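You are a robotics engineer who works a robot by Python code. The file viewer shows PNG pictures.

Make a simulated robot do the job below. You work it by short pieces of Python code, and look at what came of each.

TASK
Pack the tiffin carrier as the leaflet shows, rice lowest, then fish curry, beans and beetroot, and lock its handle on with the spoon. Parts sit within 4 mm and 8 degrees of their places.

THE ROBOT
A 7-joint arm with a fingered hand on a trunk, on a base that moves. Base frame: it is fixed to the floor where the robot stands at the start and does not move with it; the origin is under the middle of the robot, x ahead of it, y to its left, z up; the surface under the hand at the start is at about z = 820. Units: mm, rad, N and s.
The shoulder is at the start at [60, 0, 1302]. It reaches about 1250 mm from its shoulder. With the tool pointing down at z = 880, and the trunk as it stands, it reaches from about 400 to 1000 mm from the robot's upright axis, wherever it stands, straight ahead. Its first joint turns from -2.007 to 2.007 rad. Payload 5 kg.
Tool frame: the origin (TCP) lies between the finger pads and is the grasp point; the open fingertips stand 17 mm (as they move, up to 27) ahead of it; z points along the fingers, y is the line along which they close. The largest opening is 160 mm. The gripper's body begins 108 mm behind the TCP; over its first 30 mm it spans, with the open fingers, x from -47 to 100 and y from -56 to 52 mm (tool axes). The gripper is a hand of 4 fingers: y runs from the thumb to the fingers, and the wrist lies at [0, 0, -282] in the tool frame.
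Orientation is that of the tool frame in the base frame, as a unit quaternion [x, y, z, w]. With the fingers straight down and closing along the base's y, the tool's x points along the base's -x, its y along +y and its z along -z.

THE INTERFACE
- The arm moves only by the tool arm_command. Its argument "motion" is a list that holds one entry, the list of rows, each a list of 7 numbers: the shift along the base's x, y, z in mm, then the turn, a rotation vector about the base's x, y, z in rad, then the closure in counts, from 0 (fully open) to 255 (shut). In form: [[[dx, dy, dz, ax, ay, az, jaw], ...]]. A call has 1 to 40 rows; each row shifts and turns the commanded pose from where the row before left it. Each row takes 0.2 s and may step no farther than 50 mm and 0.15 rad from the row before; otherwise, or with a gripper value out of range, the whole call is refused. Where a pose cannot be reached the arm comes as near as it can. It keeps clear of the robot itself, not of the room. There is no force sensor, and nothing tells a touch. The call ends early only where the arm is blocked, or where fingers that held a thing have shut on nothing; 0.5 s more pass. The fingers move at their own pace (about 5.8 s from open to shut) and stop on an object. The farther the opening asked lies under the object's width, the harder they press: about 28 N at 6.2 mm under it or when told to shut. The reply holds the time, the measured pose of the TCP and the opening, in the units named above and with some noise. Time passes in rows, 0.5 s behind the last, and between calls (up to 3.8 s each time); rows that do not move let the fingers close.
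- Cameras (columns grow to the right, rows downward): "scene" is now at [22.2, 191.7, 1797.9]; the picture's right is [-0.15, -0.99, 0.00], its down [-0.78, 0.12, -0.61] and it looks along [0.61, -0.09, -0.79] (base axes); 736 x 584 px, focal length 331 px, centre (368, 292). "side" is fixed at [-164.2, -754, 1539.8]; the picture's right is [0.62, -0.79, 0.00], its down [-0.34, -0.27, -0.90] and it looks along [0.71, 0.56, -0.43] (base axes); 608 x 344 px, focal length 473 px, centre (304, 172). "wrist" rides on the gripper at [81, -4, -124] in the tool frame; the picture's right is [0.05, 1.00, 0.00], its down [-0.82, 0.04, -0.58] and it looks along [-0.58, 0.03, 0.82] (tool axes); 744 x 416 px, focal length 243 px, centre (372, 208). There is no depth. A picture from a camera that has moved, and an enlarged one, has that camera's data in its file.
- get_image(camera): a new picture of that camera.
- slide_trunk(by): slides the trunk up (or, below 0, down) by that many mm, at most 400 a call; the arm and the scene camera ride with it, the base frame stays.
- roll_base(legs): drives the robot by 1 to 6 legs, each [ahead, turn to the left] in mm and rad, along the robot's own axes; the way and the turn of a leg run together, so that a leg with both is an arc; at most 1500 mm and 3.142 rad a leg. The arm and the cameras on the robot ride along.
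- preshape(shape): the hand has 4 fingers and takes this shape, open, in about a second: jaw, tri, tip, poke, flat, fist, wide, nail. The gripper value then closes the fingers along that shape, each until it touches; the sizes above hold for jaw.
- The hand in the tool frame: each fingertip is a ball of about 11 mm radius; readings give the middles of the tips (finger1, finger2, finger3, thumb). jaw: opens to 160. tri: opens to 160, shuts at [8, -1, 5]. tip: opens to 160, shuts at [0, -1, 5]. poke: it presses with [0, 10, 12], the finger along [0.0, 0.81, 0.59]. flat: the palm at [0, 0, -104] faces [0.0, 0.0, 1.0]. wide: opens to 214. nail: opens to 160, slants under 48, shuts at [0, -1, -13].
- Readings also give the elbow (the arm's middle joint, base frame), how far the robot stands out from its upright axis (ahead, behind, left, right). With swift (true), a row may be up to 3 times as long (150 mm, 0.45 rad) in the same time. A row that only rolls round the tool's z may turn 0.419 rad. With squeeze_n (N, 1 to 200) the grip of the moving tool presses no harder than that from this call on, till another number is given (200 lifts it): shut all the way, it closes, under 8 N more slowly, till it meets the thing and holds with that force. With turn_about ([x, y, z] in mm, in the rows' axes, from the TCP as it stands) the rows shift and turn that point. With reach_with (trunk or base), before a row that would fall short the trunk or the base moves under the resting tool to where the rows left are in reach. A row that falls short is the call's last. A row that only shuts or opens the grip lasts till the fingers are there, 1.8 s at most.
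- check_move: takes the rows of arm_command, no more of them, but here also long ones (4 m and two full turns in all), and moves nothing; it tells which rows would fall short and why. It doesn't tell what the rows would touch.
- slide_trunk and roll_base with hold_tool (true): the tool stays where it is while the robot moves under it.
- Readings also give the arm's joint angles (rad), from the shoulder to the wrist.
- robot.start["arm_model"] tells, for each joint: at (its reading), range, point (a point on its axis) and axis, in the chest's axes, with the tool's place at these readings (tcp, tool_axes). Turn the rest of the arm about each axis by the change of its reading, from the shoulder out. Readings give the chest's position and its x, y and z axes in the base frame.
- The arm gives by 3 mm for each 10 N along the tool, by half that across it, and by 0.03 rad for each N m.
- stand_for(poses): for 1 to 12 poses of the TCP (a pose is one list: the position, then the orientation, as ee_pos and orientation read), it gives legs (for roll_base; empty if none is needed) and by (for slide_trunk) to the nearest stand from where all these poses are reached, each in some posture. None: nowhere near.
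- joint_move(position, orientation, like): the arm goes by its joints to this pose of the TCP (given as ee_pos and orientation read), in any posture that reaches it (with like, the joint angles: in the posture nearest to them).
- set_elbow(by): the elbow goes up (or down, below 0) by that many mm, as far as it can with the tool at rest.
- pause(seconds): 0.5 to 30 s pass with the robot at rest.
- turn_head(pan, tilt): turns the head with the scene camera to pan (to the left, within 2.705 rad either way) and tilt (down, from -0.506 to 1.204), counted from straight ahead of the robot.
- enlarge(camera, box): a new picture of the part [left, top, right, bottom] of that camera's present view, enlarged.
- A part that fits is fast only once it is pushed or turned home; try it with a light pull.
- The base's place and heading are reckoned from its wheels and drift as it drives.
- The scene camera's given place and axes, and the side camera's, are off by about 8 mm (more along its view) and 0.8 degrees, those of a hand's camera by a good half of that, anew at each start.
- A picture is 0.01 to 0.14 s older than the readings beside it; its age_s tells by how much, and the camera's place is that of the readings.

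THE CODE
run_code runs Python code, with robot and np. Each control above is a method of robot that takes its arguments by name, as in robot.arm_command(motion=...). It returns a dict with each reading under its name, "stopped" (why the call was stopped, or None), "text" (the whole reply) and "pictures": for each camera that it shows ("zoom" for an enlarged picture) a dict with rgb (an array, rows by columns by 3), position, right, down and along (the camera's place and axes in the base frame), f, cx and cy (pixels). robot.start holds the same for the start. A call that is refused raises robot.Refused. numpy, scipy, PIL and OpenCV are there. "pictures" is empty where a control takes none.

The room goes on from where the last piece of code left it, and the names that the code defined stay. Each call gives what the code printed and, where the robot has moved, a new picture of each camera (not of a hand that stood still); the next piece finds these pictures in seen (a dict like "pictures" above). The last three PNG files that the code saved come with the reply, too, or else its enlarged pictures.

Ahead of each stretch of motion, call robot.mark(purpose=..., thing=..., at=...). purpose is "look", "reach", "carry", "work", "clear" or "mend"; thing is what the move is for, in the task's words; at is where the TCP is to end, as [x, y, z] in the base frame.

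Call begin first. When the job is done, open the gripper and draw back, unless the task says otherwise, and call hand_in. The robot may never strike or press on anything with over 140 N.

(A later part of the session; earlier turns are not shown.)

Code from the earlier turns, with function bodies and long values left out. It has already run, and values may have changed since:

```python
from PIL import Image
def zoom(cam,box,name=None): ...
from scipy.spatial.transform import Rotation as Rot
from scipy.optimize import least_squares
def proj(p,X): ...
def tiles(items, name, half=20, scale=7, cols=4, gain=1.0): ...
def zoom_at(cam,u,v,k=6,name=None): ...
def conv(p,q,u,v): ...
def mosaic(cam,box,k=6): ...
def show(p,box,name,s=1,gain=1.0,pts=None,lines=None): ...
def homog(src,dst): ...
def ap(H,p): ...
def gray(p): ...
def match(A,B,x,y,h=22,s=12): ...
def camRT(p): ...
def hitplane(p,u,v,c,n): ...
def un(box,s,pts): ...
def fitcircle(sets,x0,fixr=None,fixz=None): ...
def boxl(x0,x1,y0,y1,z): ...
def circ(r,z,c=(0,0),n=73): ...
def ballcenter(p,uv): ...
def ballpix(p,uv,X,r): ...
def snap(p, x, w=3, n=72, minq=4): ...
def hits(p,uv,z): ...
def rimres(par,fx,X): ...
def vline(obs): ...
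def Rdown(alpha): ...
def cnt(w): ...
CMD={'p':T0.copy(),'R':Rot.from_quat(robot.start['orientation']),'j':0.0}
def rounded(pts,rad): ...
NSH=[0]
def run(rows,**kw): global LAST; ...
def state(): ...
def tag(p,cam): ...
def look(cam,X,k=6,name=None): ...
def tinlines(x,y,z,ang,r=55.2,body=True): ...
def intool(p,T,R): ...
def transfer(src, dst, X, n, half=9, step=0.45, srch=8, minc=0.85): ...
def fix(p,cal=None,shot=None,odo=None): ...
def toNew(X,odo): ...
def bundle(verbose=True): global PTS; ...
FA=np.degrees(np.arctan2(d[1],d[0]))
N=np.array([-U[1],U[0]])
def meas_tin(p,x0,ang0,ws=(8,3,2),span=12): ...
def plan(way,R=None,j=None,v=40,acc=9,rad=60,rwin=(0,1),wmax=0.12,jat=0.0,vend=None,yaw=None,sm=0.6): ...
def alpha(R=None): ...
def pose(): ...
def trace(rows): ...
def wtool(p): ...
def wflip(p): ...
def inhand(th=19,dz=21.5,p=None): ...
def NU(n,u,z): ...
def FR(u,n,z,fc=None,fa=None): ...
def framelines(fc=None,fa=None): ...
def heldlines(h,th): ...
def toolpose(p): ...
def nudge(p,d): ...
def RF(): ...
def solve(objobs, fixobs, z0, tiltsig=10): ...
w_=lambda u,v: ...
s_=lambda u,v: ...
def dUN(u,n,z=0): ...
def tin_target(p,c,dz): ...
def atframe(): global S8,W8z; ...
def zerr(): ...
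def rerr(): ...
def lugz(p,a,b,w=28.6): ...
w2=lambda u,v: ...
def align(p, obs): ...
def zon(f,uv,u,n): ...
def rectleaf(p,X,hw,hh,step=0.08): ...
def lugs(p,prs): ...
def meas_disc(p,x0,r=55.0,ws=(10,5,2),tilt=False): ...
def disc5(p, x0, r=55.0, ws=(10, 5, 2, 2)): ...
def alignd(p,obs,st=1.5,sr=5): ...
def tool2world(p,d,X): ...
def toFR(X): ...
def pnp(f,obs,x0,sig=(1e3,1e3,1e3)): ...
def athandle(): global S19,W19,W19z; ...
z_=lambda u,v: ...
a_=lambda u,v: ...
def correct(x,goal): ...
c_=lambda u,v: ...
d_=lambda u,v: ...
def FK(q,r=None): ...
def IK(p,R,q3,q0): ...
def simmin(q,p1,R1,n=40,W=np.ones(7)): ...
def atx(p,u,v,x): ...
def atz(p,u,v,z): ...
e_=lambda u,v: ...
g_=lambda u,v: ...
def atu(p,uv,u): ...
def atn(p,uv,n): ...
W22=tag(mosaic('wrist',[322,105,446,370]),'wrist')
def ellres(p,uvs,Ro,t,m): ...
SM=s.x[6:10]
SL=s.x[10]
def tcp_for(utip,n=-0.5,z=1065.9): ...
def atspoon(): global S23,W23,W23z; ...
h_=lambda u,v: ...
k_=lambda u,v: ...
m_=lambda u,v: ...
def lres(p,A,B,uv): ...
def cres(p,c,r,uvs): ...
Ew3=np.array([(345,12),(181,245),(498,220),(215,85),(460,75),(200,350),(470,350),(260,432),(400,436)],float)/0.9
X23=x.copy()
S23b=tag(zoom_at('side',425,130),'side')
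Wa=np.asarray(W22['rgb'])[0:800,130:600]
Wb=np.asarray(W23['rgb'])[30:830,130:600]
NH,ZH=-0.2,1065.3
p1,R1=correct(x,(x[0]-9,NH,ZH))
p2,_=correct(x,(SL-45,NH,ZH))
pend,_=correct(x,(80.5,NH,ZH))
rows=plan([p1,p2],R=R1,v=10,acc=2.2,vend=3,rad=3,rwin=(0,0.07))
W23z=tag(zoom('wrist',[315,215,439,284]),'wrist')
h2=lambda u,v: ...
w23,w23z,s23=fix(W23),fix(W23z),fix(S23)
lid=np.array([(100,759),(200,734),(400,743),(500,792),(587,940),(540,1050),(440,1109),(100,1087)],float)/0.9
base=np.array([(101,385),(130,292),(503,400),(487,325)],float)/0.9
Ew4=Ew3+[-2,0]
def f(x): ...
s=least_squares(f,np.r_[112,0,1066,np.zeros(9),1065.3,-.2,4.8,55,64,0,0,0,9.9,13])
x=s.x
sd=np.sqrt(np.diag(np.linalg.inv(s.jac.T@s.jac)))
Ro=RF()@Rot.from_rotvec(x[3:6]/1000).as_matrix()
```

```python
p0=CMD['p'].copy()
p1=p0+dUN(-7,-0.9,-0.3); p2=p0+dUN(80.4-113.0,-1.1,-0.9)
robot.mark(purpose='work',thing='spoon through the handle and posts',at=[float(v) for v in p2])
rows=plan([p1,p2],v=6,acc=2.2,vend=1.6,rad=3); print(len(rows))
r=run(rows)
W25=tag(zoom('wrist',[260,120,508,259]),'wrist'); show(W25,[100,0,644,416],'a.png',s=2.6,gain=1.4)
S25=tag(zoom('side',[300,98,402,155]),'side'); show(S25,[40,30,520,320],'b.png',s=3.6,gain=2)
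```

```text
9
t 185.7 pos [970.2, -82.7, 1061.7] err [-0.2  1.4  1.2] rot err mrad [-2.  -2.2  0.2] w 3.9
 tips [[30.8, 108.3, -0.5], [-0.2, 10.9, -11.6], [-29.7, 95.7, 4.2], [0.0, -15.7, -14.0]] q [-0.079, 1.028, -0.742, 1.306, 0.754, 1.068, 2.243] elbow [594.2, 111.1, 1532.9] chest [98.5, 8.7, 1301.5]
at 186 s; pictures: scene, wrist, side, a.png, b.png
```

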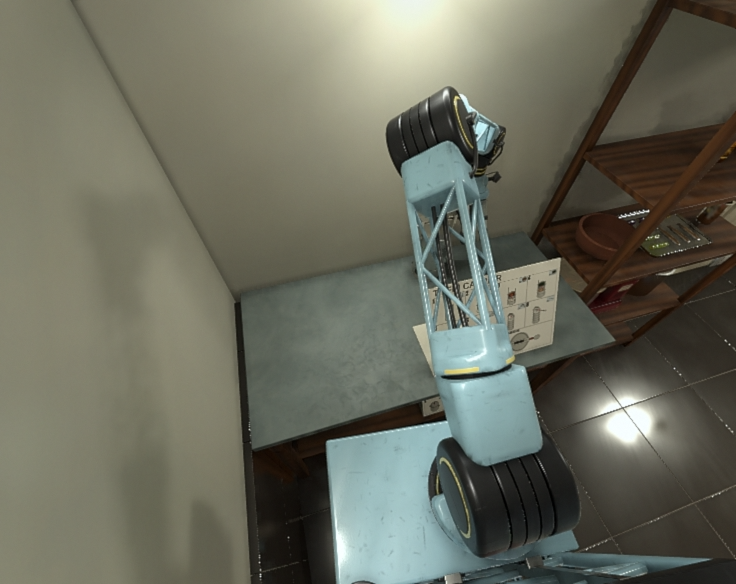

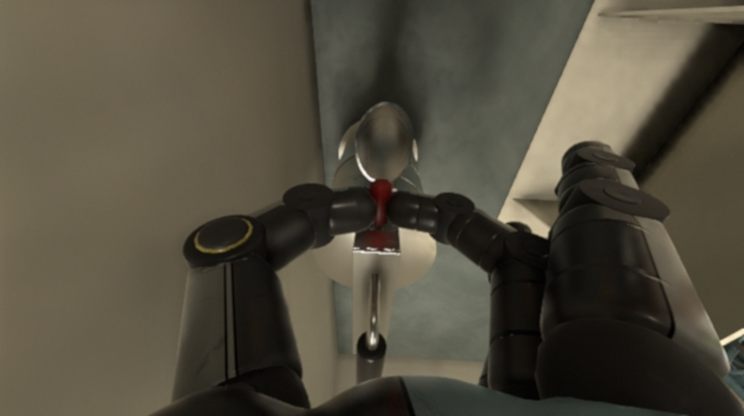

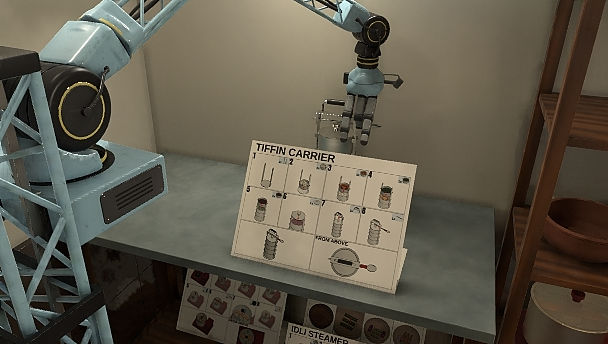

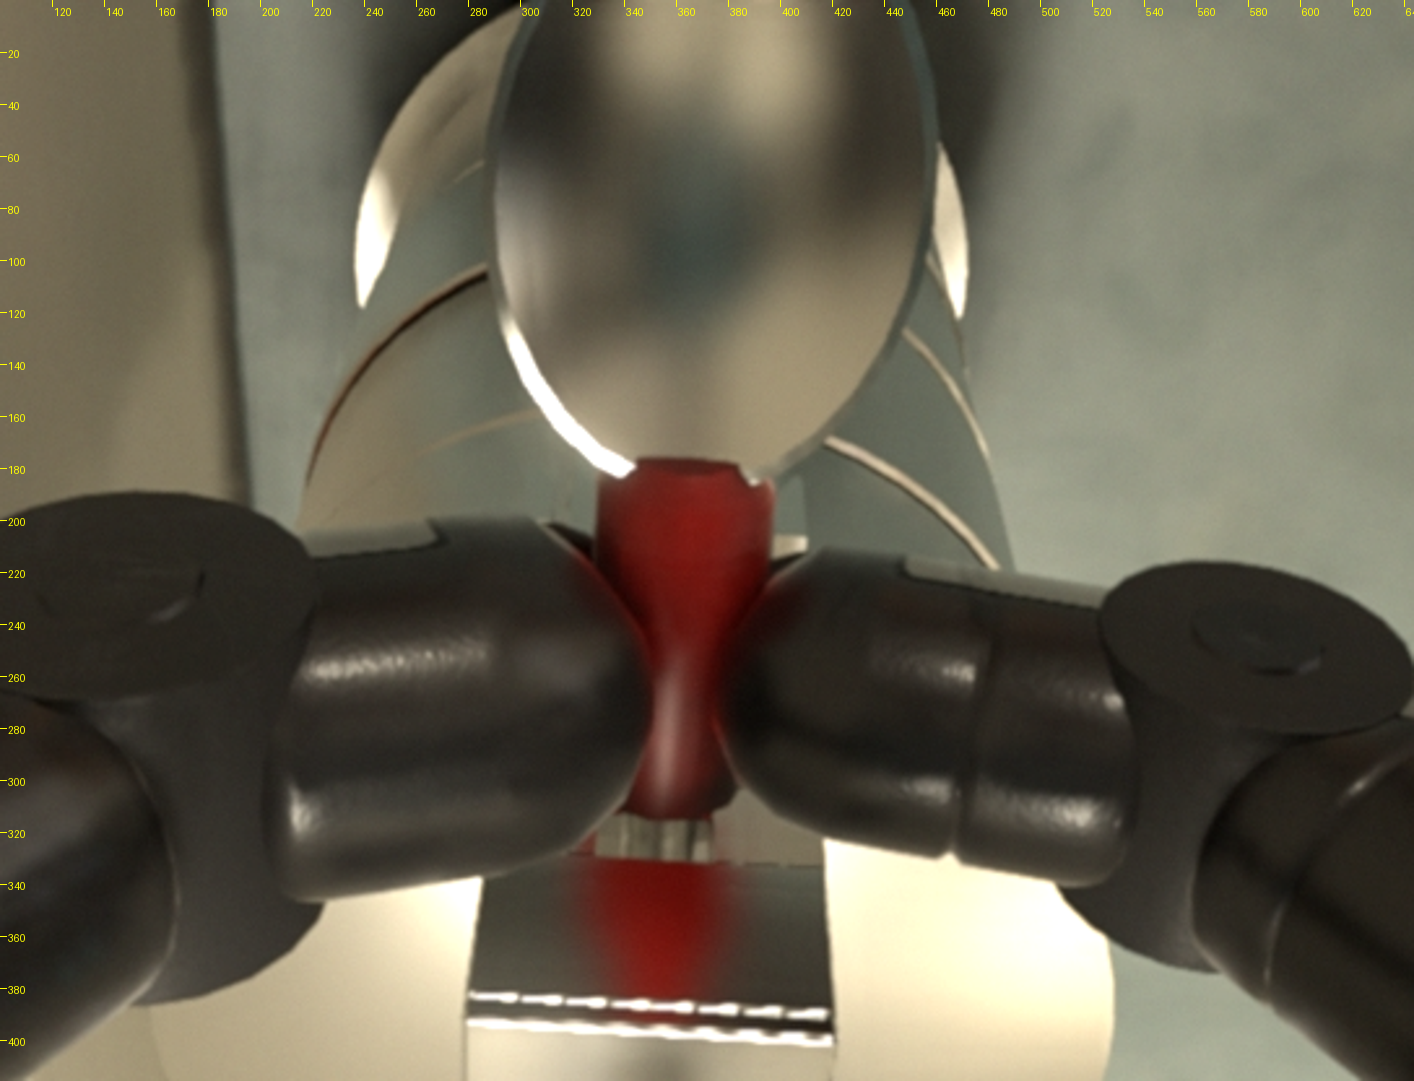

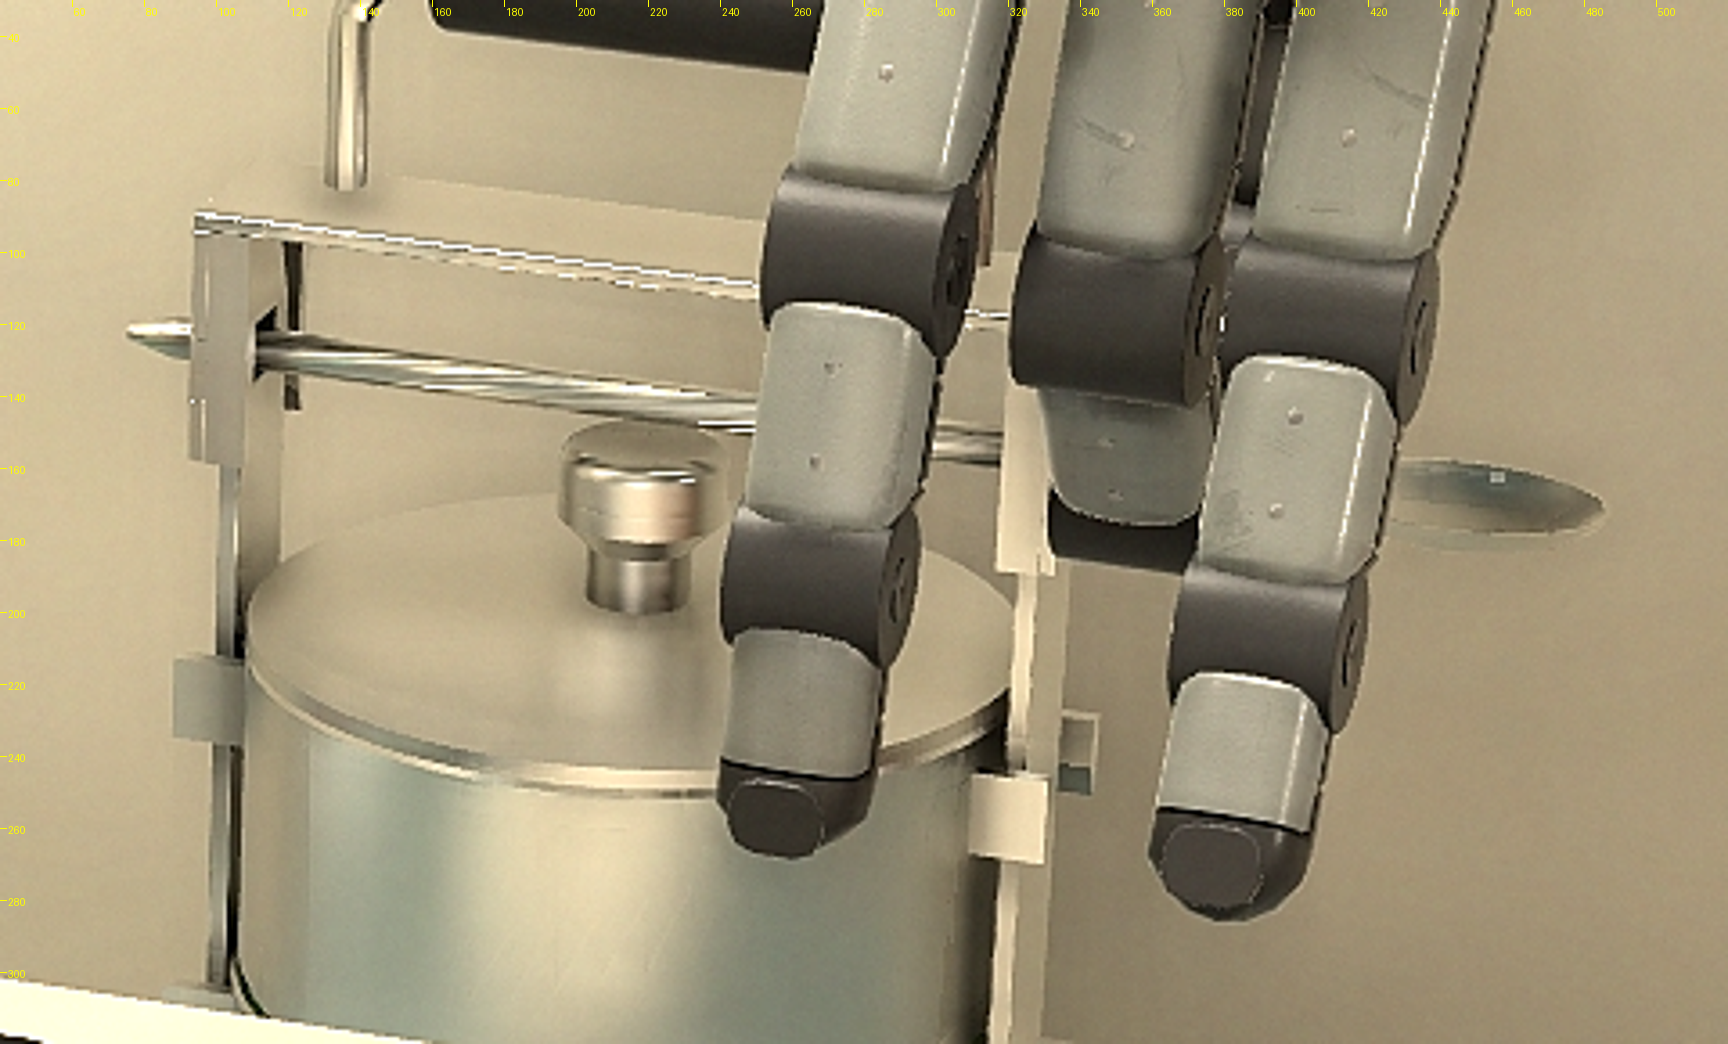

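```python
n_=lambda u,v: un([40,30],3.6,[(u,v)])[0]
s25=fix(S25)
print('tip',atn(s25,n_(126,331),-0.2).round(1),'bowl end',atn(s25,n_(1606,507),-0.2).round(1),'handle FL',atn(s25,n_(194,213),-13.2).round(1))
wt=fix(wtool(tag(robot.get_image(camera='wrist')['pictures']['wrist'],'wrist')))
for nm,uv in [('nail24',(167,258)),('jaw34',(191,240)),('nail4',(182,252))]: print(nm,atx(wt,*uv,13).round(1),atx(wt,*uv,5).round(1))
print((CMD['R'].apply([0,0,-100]))[:2]@N)
```

```text
tip [ -77.3   -0.2 1065. ] bowl end [ 134.8   -0.2 1067.6] handle FL [ -63.3  -13.2 1088.4]
nail24 [ 13.  -77.5 -65.4] [  5.  -85.8 -58.4]
jaw34 [ 13.  -75.  -56.2] [  5.  -82.9 -48. ]
nail4 [ 13.  -74.4 -62.4] [  5.  -82.2 -55. ]
-2.751134525641833
at 186 s; pictures: none, as the robot has not moved
```

```python
end=NU(790,395,1235)
robot.mark(purpose='clear',thing='spoon',at=[float(v) for v in end])
p0=CMD['p'].copy(); j=cnt(27)
mv=plan([p0+[0,0,75],end],R=Rdown(FA),j=j,v=32,acc=7,rad=45,rwin=(0.35,1))
p=p0.copy()
for q in mv:
    if p[:2]@N<868: q[6]=0.0
    p=p+q[:3]
rows=[[0,0,0,0,0,0,j]]+mv
trace(rows); ck=robot.check_move(motion=[rows])['text']; print(ck)
if ck.startswith('every row is in reach'): r=run(rows)
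S26=tag(zoom('side',[296,94,398,151]),'side'); show(S26,[60,10,540,340],'a.png',s=3.6,gain=2)
W26=tag(zoom('wrist',[180,70,428,209]),'wrist'); show(W26,[100,0,644,416],'b.png',s=2.6,gain=1.3)
C26=tag(zoom_at('scene',440,242),'scene'); show(C26,[100,30,700,560],'c.png',s=2,gain=1.5)
```

```text
N 895 U 384 z 1060 a -72 j 212 | N 895 U 384 z 1065 a -72 j 212 | N 895 U 384 z 1077 a -72 j 212 | N 895 U 384 z 1096 a -72 j 212 | N 891 U 384 z 1121 a -72 j 212 | N 878 U 386 z 1149 a -72 j 212 | N 857 U 388 z 1172 a -72 j 212 | N 834 U 390 z 1194 a -72 j 0 | N 815 U 392 z 1211 a -72 j 0 | N 802 U 394 z 1224 a -72 j 0 | N 793 U 395 z 1232 a -72 j 0 | N 790 U 395 z 1235 a -72 j 0 | 
every row is in reach
fingertips at the last pose, as now bent (base frame): [[781.0, -190.0, 1236.0], [864.0, -131.0, 1247.0], [775.0, -129.0, 1230.0], [889.0, -122.0, 1249.0]]
t 189.8 pos [874.9, -129.1, 1234.7] err [ 1.  -1.2 -0.3] rot err mrad [ 1.6 -1.2 -0.1] w 104.8
 tips [[29.9, 122.6, -12.7], [0.4, 65.1, 7.1], [-30.5, 125.1, -14.6], [-0.1, -66.8, 4.8]] q [-0.159, 0.735, -0.885, 1.497, 0.595, 1.19, 2.194] elbow [504.1, 112.7, 1653.8] chest [98.5, 10.0, 1302.8]
at 190 s; pictures: scene, wrist, side, a.png, b.png, c.png
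```

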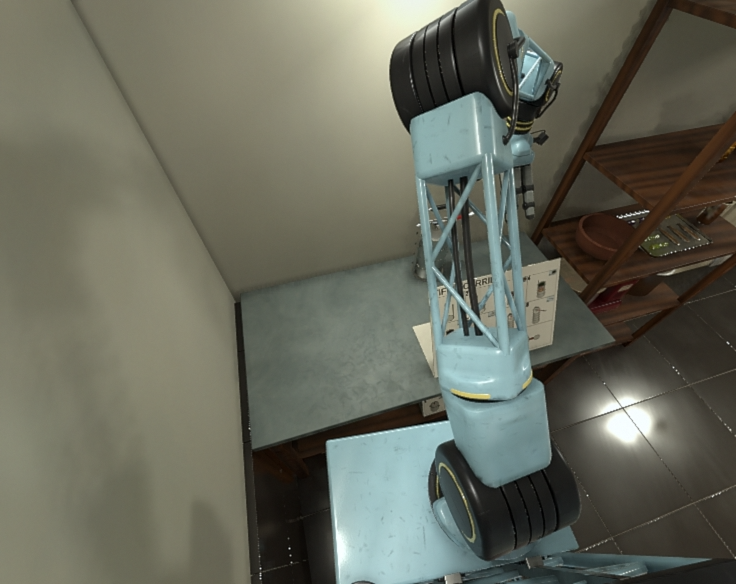

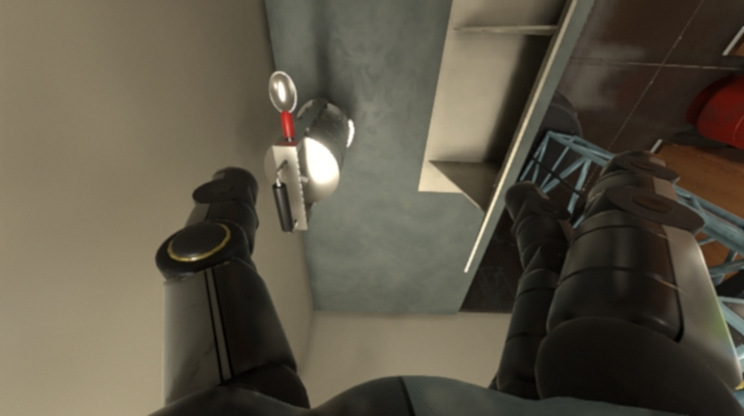

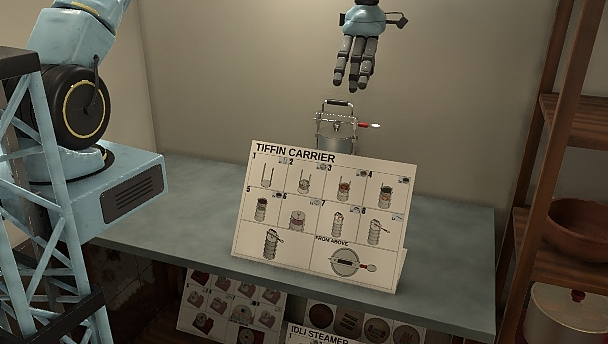

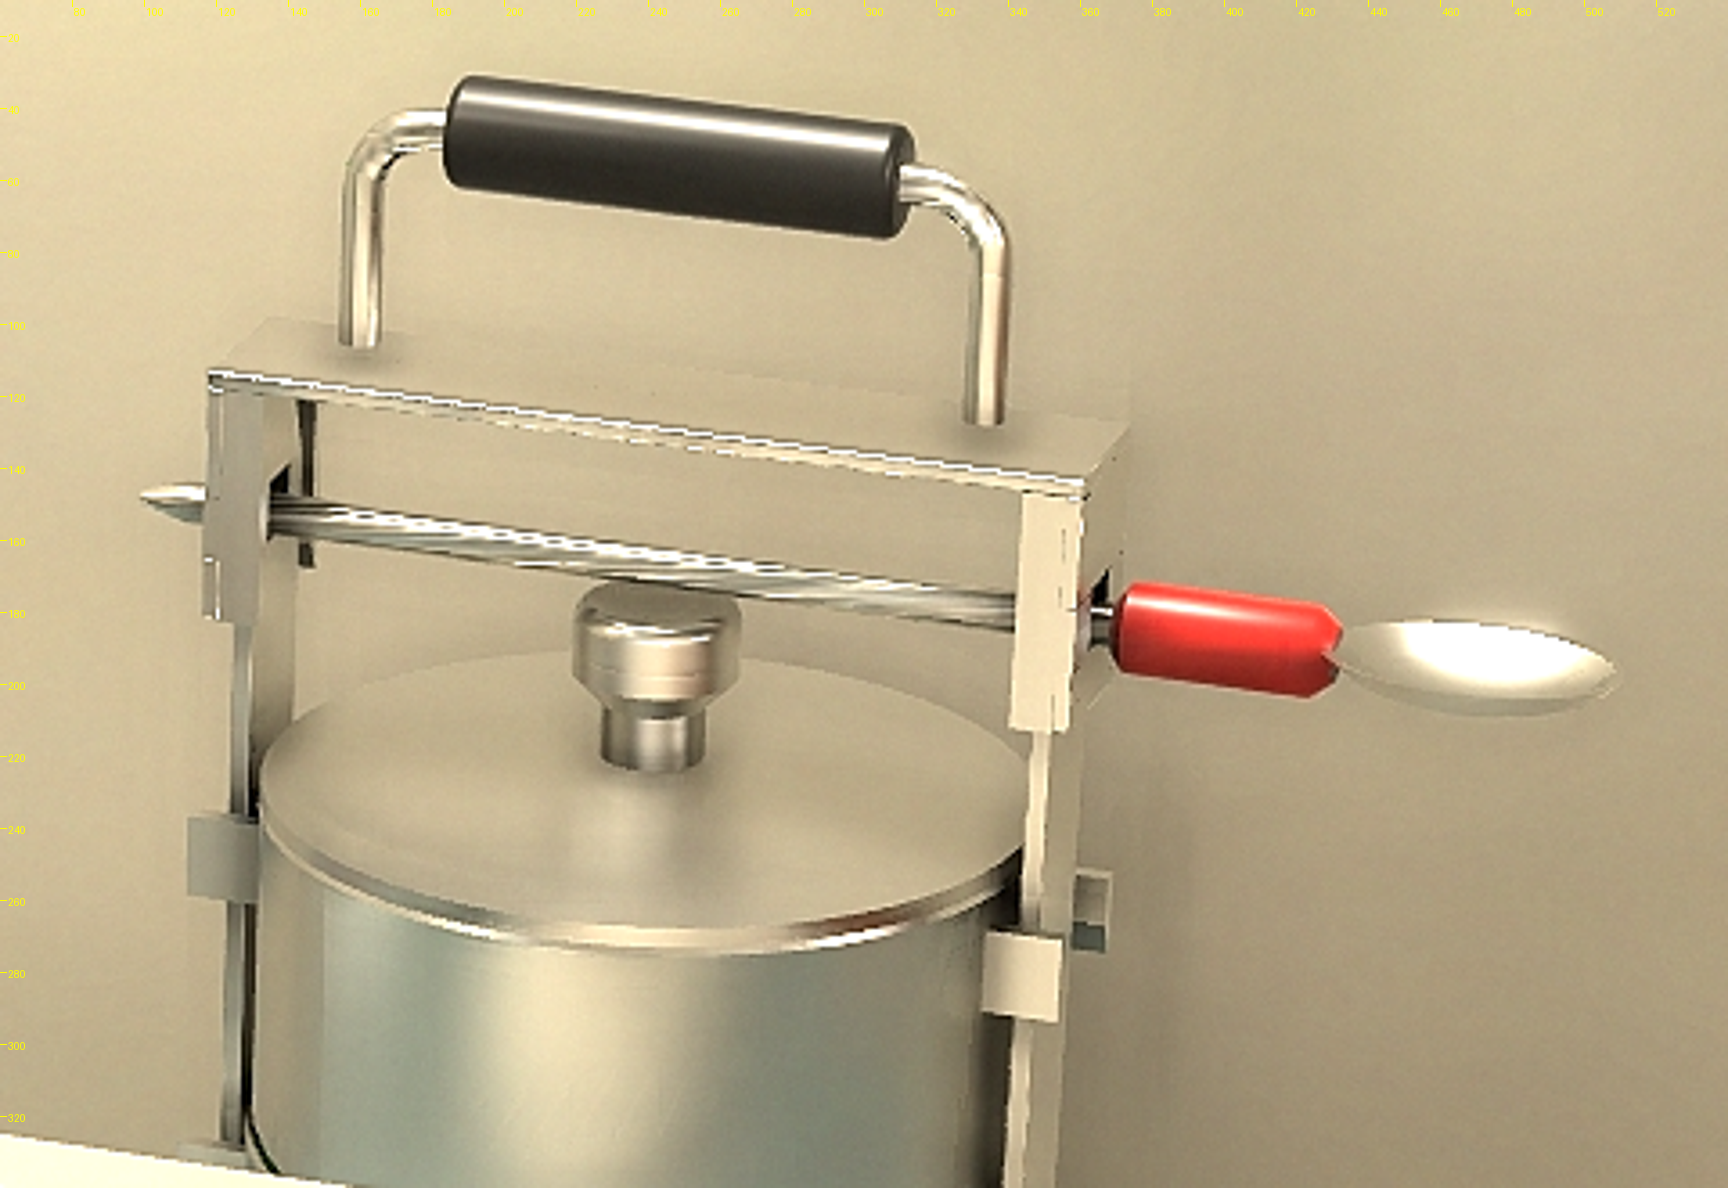

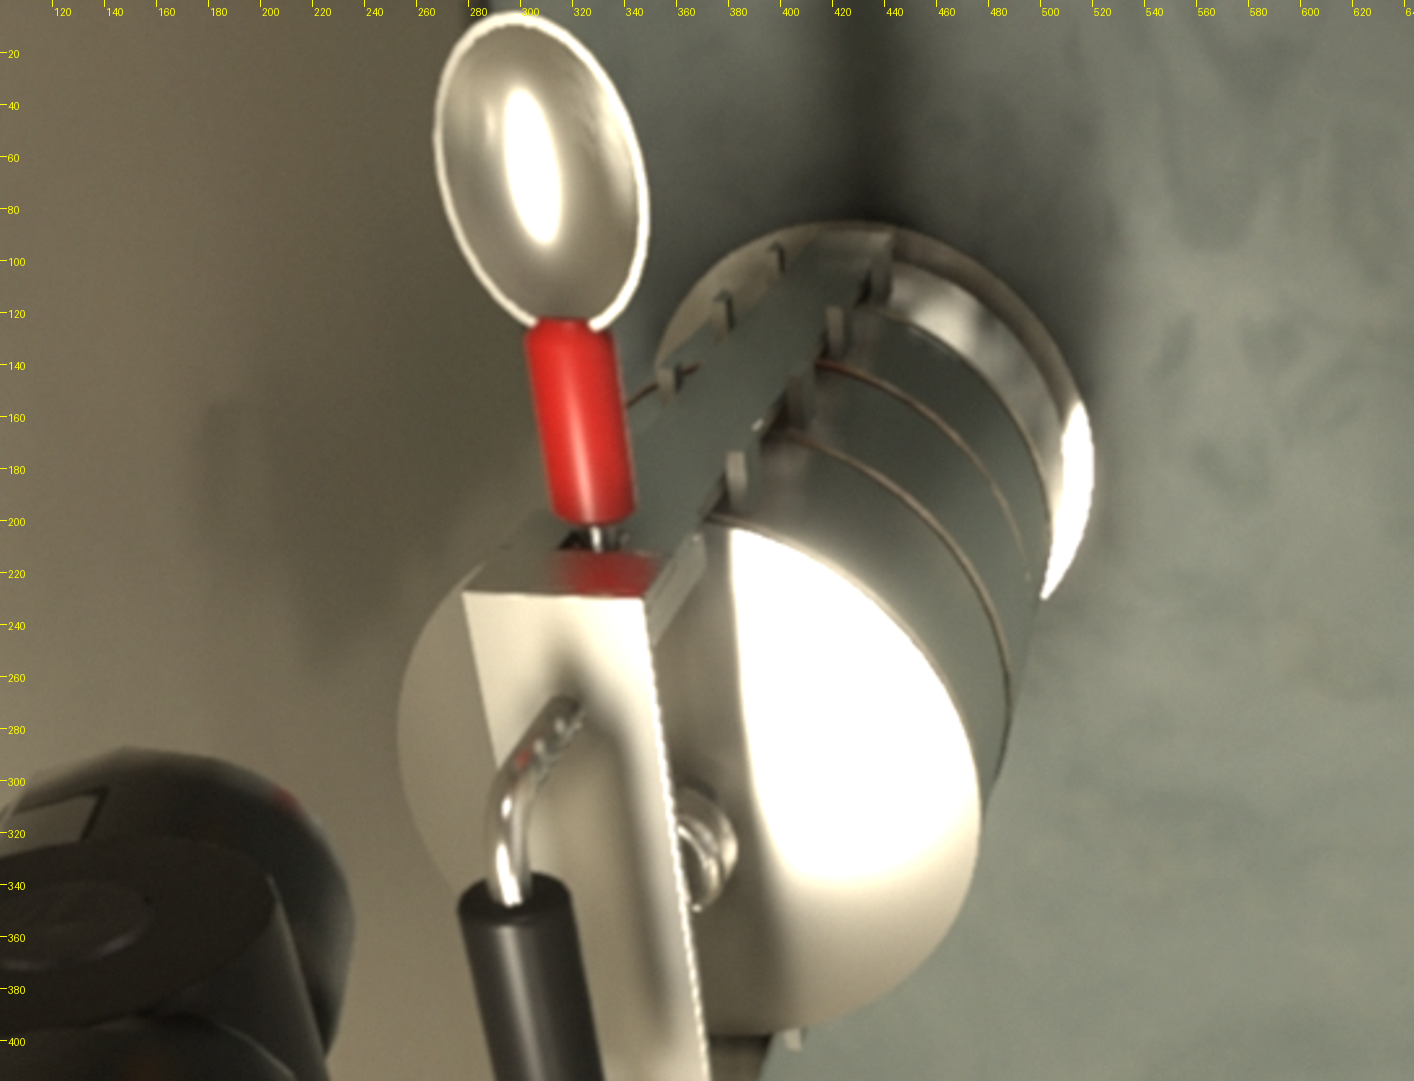

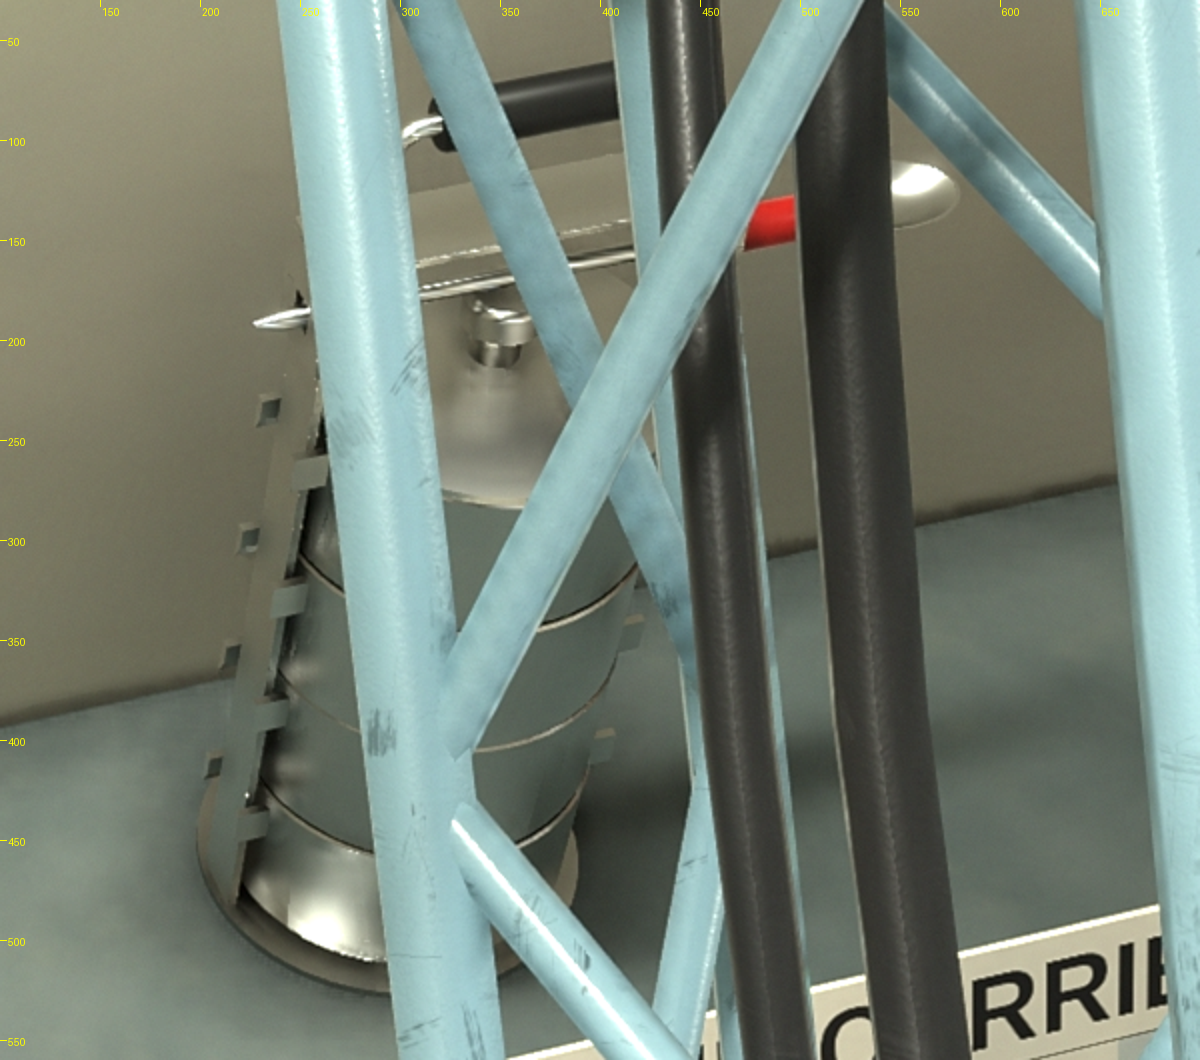

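```python
r=robot.pause(seconds=2); LAST=r; NSH[0]+=1; print(r['gripper_width'],r['ee_pos'])
S27=tag(zoom('side',[296,94,398,151]),'side')
A=[np.asarray(S['rgb'])[160:225,355:525].astype(float) for S in (S26,S27)]
Image.fromarray(np.clip((np.concatenate(A,0)-40)*2.0,0,255).astype('uint8')).resize((1530,1170),Image.BICUBIC).save('a.png')
W27=tag(zoom('wrist',[225,66,349,135]),'wrist'); show(W27,[200,0,520,416],'b.png',s=3,gain=1.2)
```

```text
159.9 [874.2, -127.4, 1233.7]
at 192 s; pictures: scene, wrist, side, a.png, b.png
```

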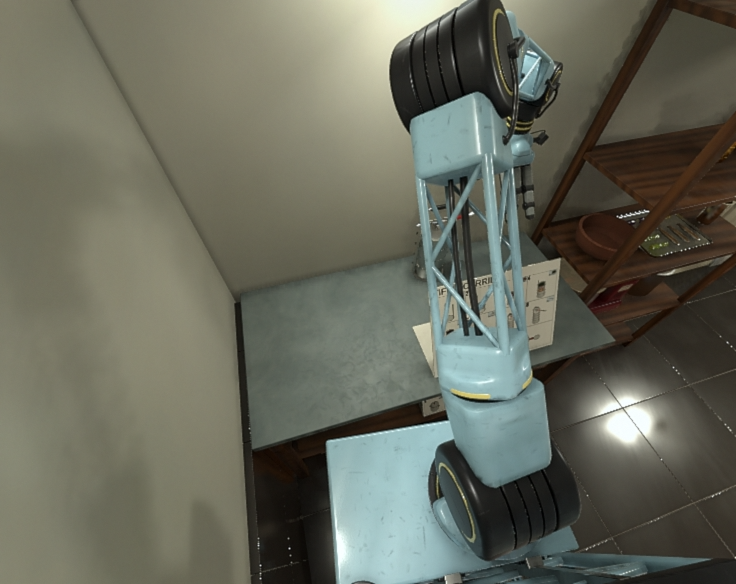

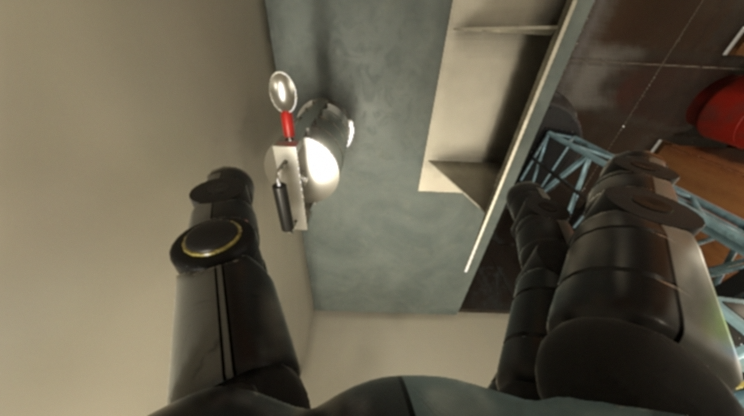

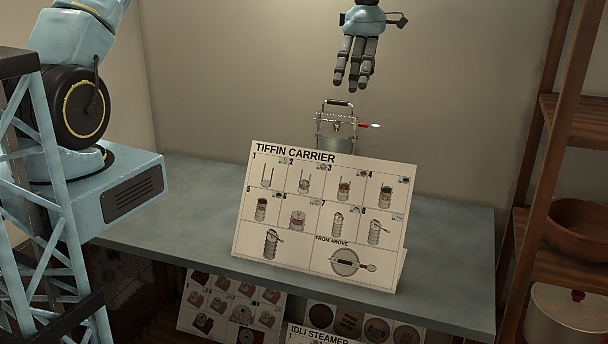

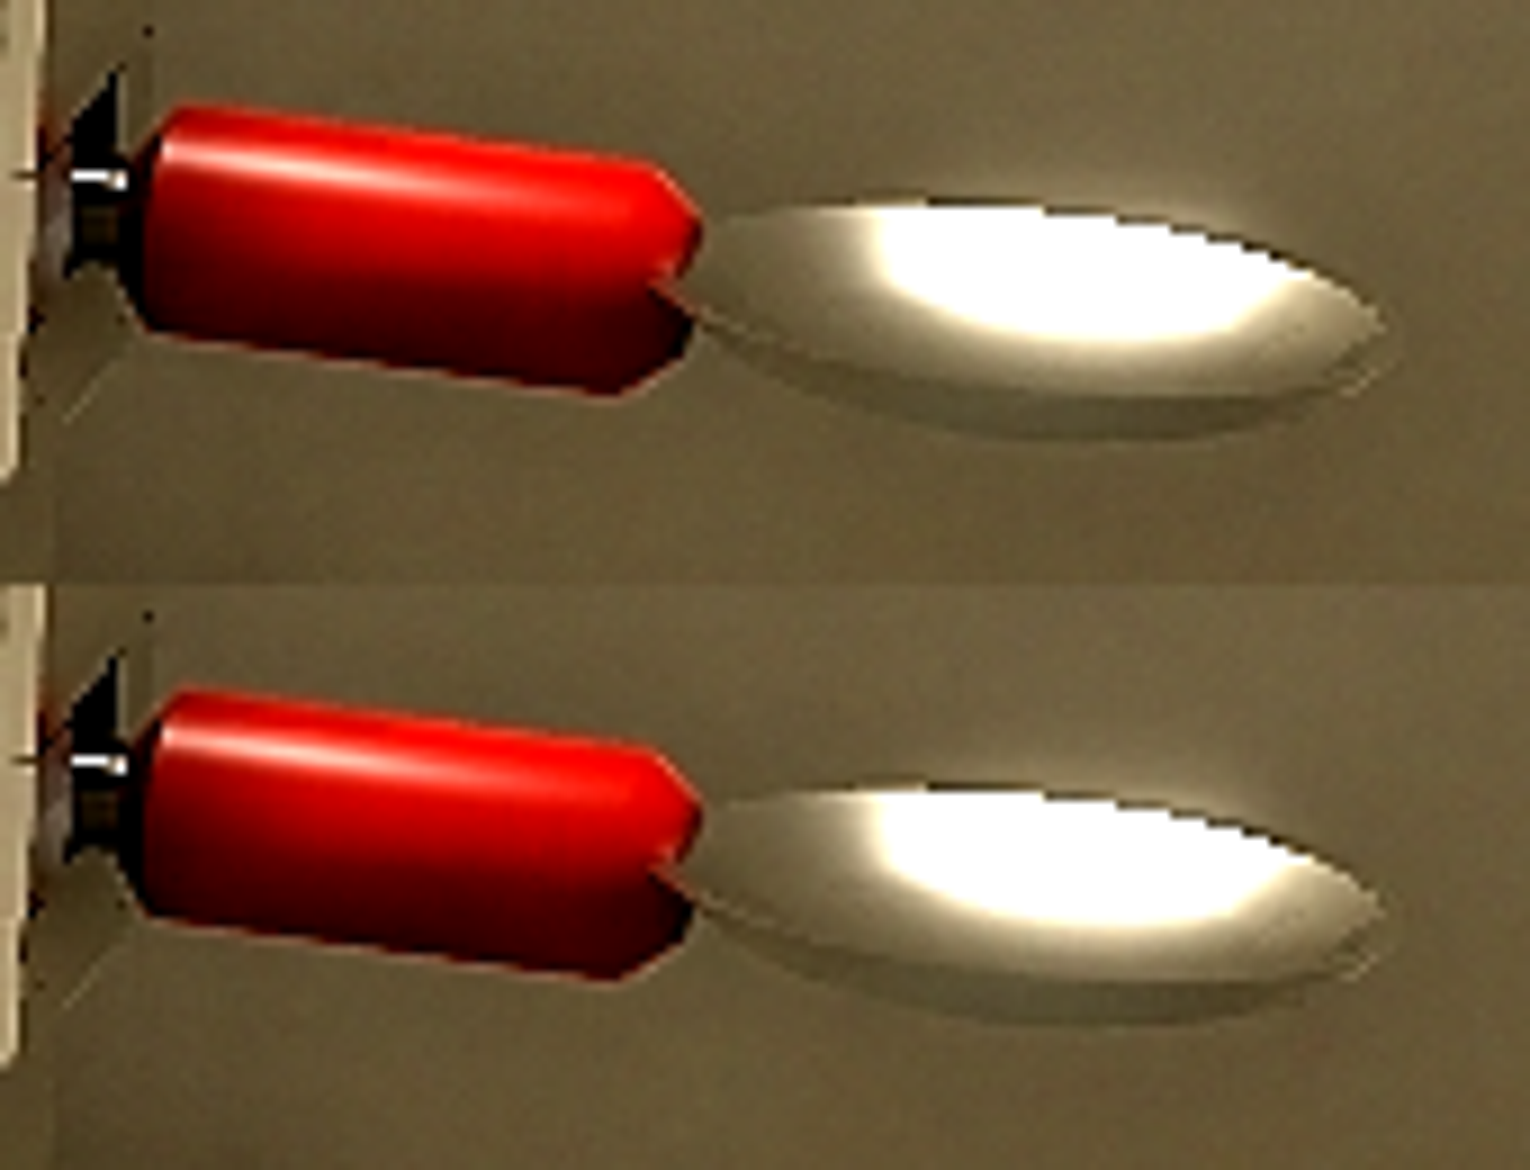

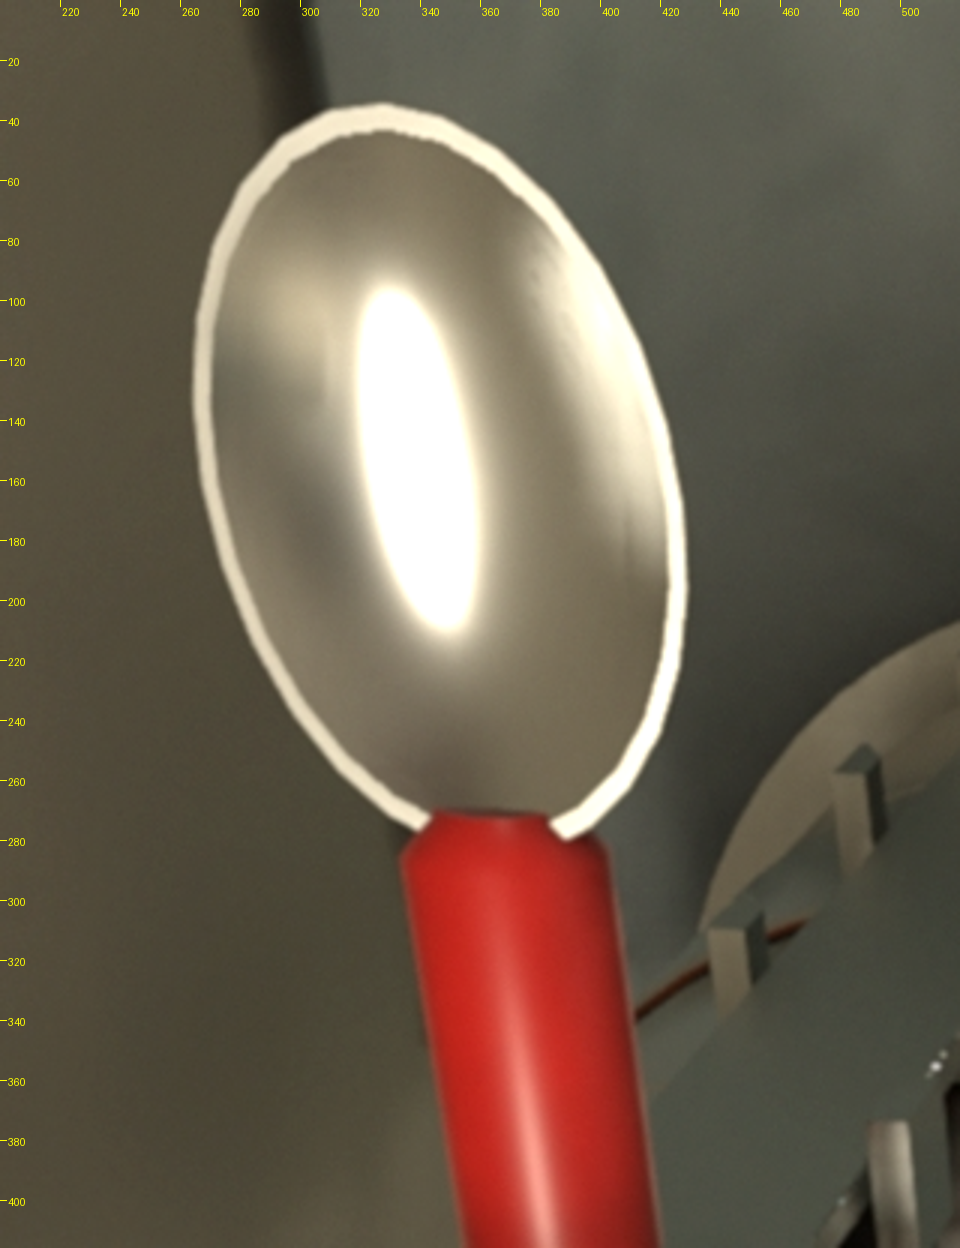

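```python
q_=lambda u,v: un([60,10],3.6,[(u,v)])[0]
s26,w26,w27,c26=fix(S26),fix(W26),fix(W27),fix(C26)
Es=un([355,160],9,[(950,197),(1150,214),(1300,264),(1388,335),(1300,380),(1130,397),(950,384),(800,348),(760,211)])
Ew=un([200,0],3,[(385,103),(281,137),(195,330),(222,565),(336,770),(630,785),(688,590),(641,345),(500,150)])
def f(x):
    Ro=RF()@Rot.from_rotvec(x[3:6]/1000).as_matrix(); t=FR(*x[:3]); tip=t+Ro@[-SL,0,0]
    w=nudge(w27,x[6:12]); wb=nudge(w26,x[12:18]); c=nudge(c26,np.r_[x[18:21],0,0,0]); v_=lambda u,v: un([100,0],2.6,[(u,v)])[0]
    return np.r_[ellres(s26,Es,Ro,t,SM)/.5,ellres(w,Ew,Ro,t,SM)/1.5,(proj(s26,tip)[0]-q_(139,496))/.5,(proj(s26,t)[0]-q_(1225,640))/.5,
      (proj(c,tip)[0]-un([100,30],2,[(253,324)])[0])/.7,(proj(c,FR(-62.6,-.3,1065.5))[0]-un([100,30],2,[(301,312)])[0])/1,
      (proj(wb,FR(62.5,12.6,1088.7))[0]-v_(463,592))/1,(proj(wb,FR(62.5,-13.4,1088.7))[0]-v_(642,599))/1,(proj(wb,t)[0]-v_(581,420))/1,
      x[6:9]/2,x[9:12]/4,x[12:15]/2,x[15:18]/4,x[18:21]/1.5]
s=least_squares(f,np.r_[80,0,1064,np.zeros(18)]); x=s.x; sd=np.sqrt(np.diag(np.linalg.inv(s.jac.T@s.jac)))
print('collar u,n,z',x[:3].round(1),'+-',sd[:3].round(1),'roll,pitch,yaw deg',np.degrees(x[3:6]/1000).round(1),'+-',np.degrees(sd[3:6]/1000).round(1)); print(s.fun.round(1))
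print('off the leaflet place',(x[:3]-[81.15,-0.2,1065.5]).round(1),np.linalg.norm(x[:3]-[81.15,-0.2,1065.5]).round(1))
print('handle',atn(s26,q_(208,370),-13.2).round(1),atn(s26,q_(1086,480),-13.4).round(1))
```

```text
collar u,n,z [  80.    -0.6 1064.4] +- [0.2 0.5 0.2] roll,pitch,yaw deg [-0.1 -0.2 -0.3] +- [0.4 0.1 0.3]
[ 0.3  1.5 -1.2 -3.6 -1.1  0.5  0.7 -1.  -1.8  0.   0.2  0.2  0.2  0.5
  0.1  0.5  0.4  0.1  0.4  0.3 -1.6 -1.9 -1.   0.5  1.3 -0.6  0.  -1.2
 -0.9 -0.6  0.7  1.8  0.6  0.6 -0.6  0.2 -0.2 -0.   0.8  0.5 -0.6  0.4
  0.  -0.4 -0.3  0.3 -0.3]
off the leaflet place [-1.2 -0.4 -1.1] 1.7
handle [ -63.3  -13.2 1088.5] [  62.6  -13.4 1088.8]
at 192 s; pictures: none, as the robot has not moved
```

Request:
hand_in()

```text
Handed in.
```

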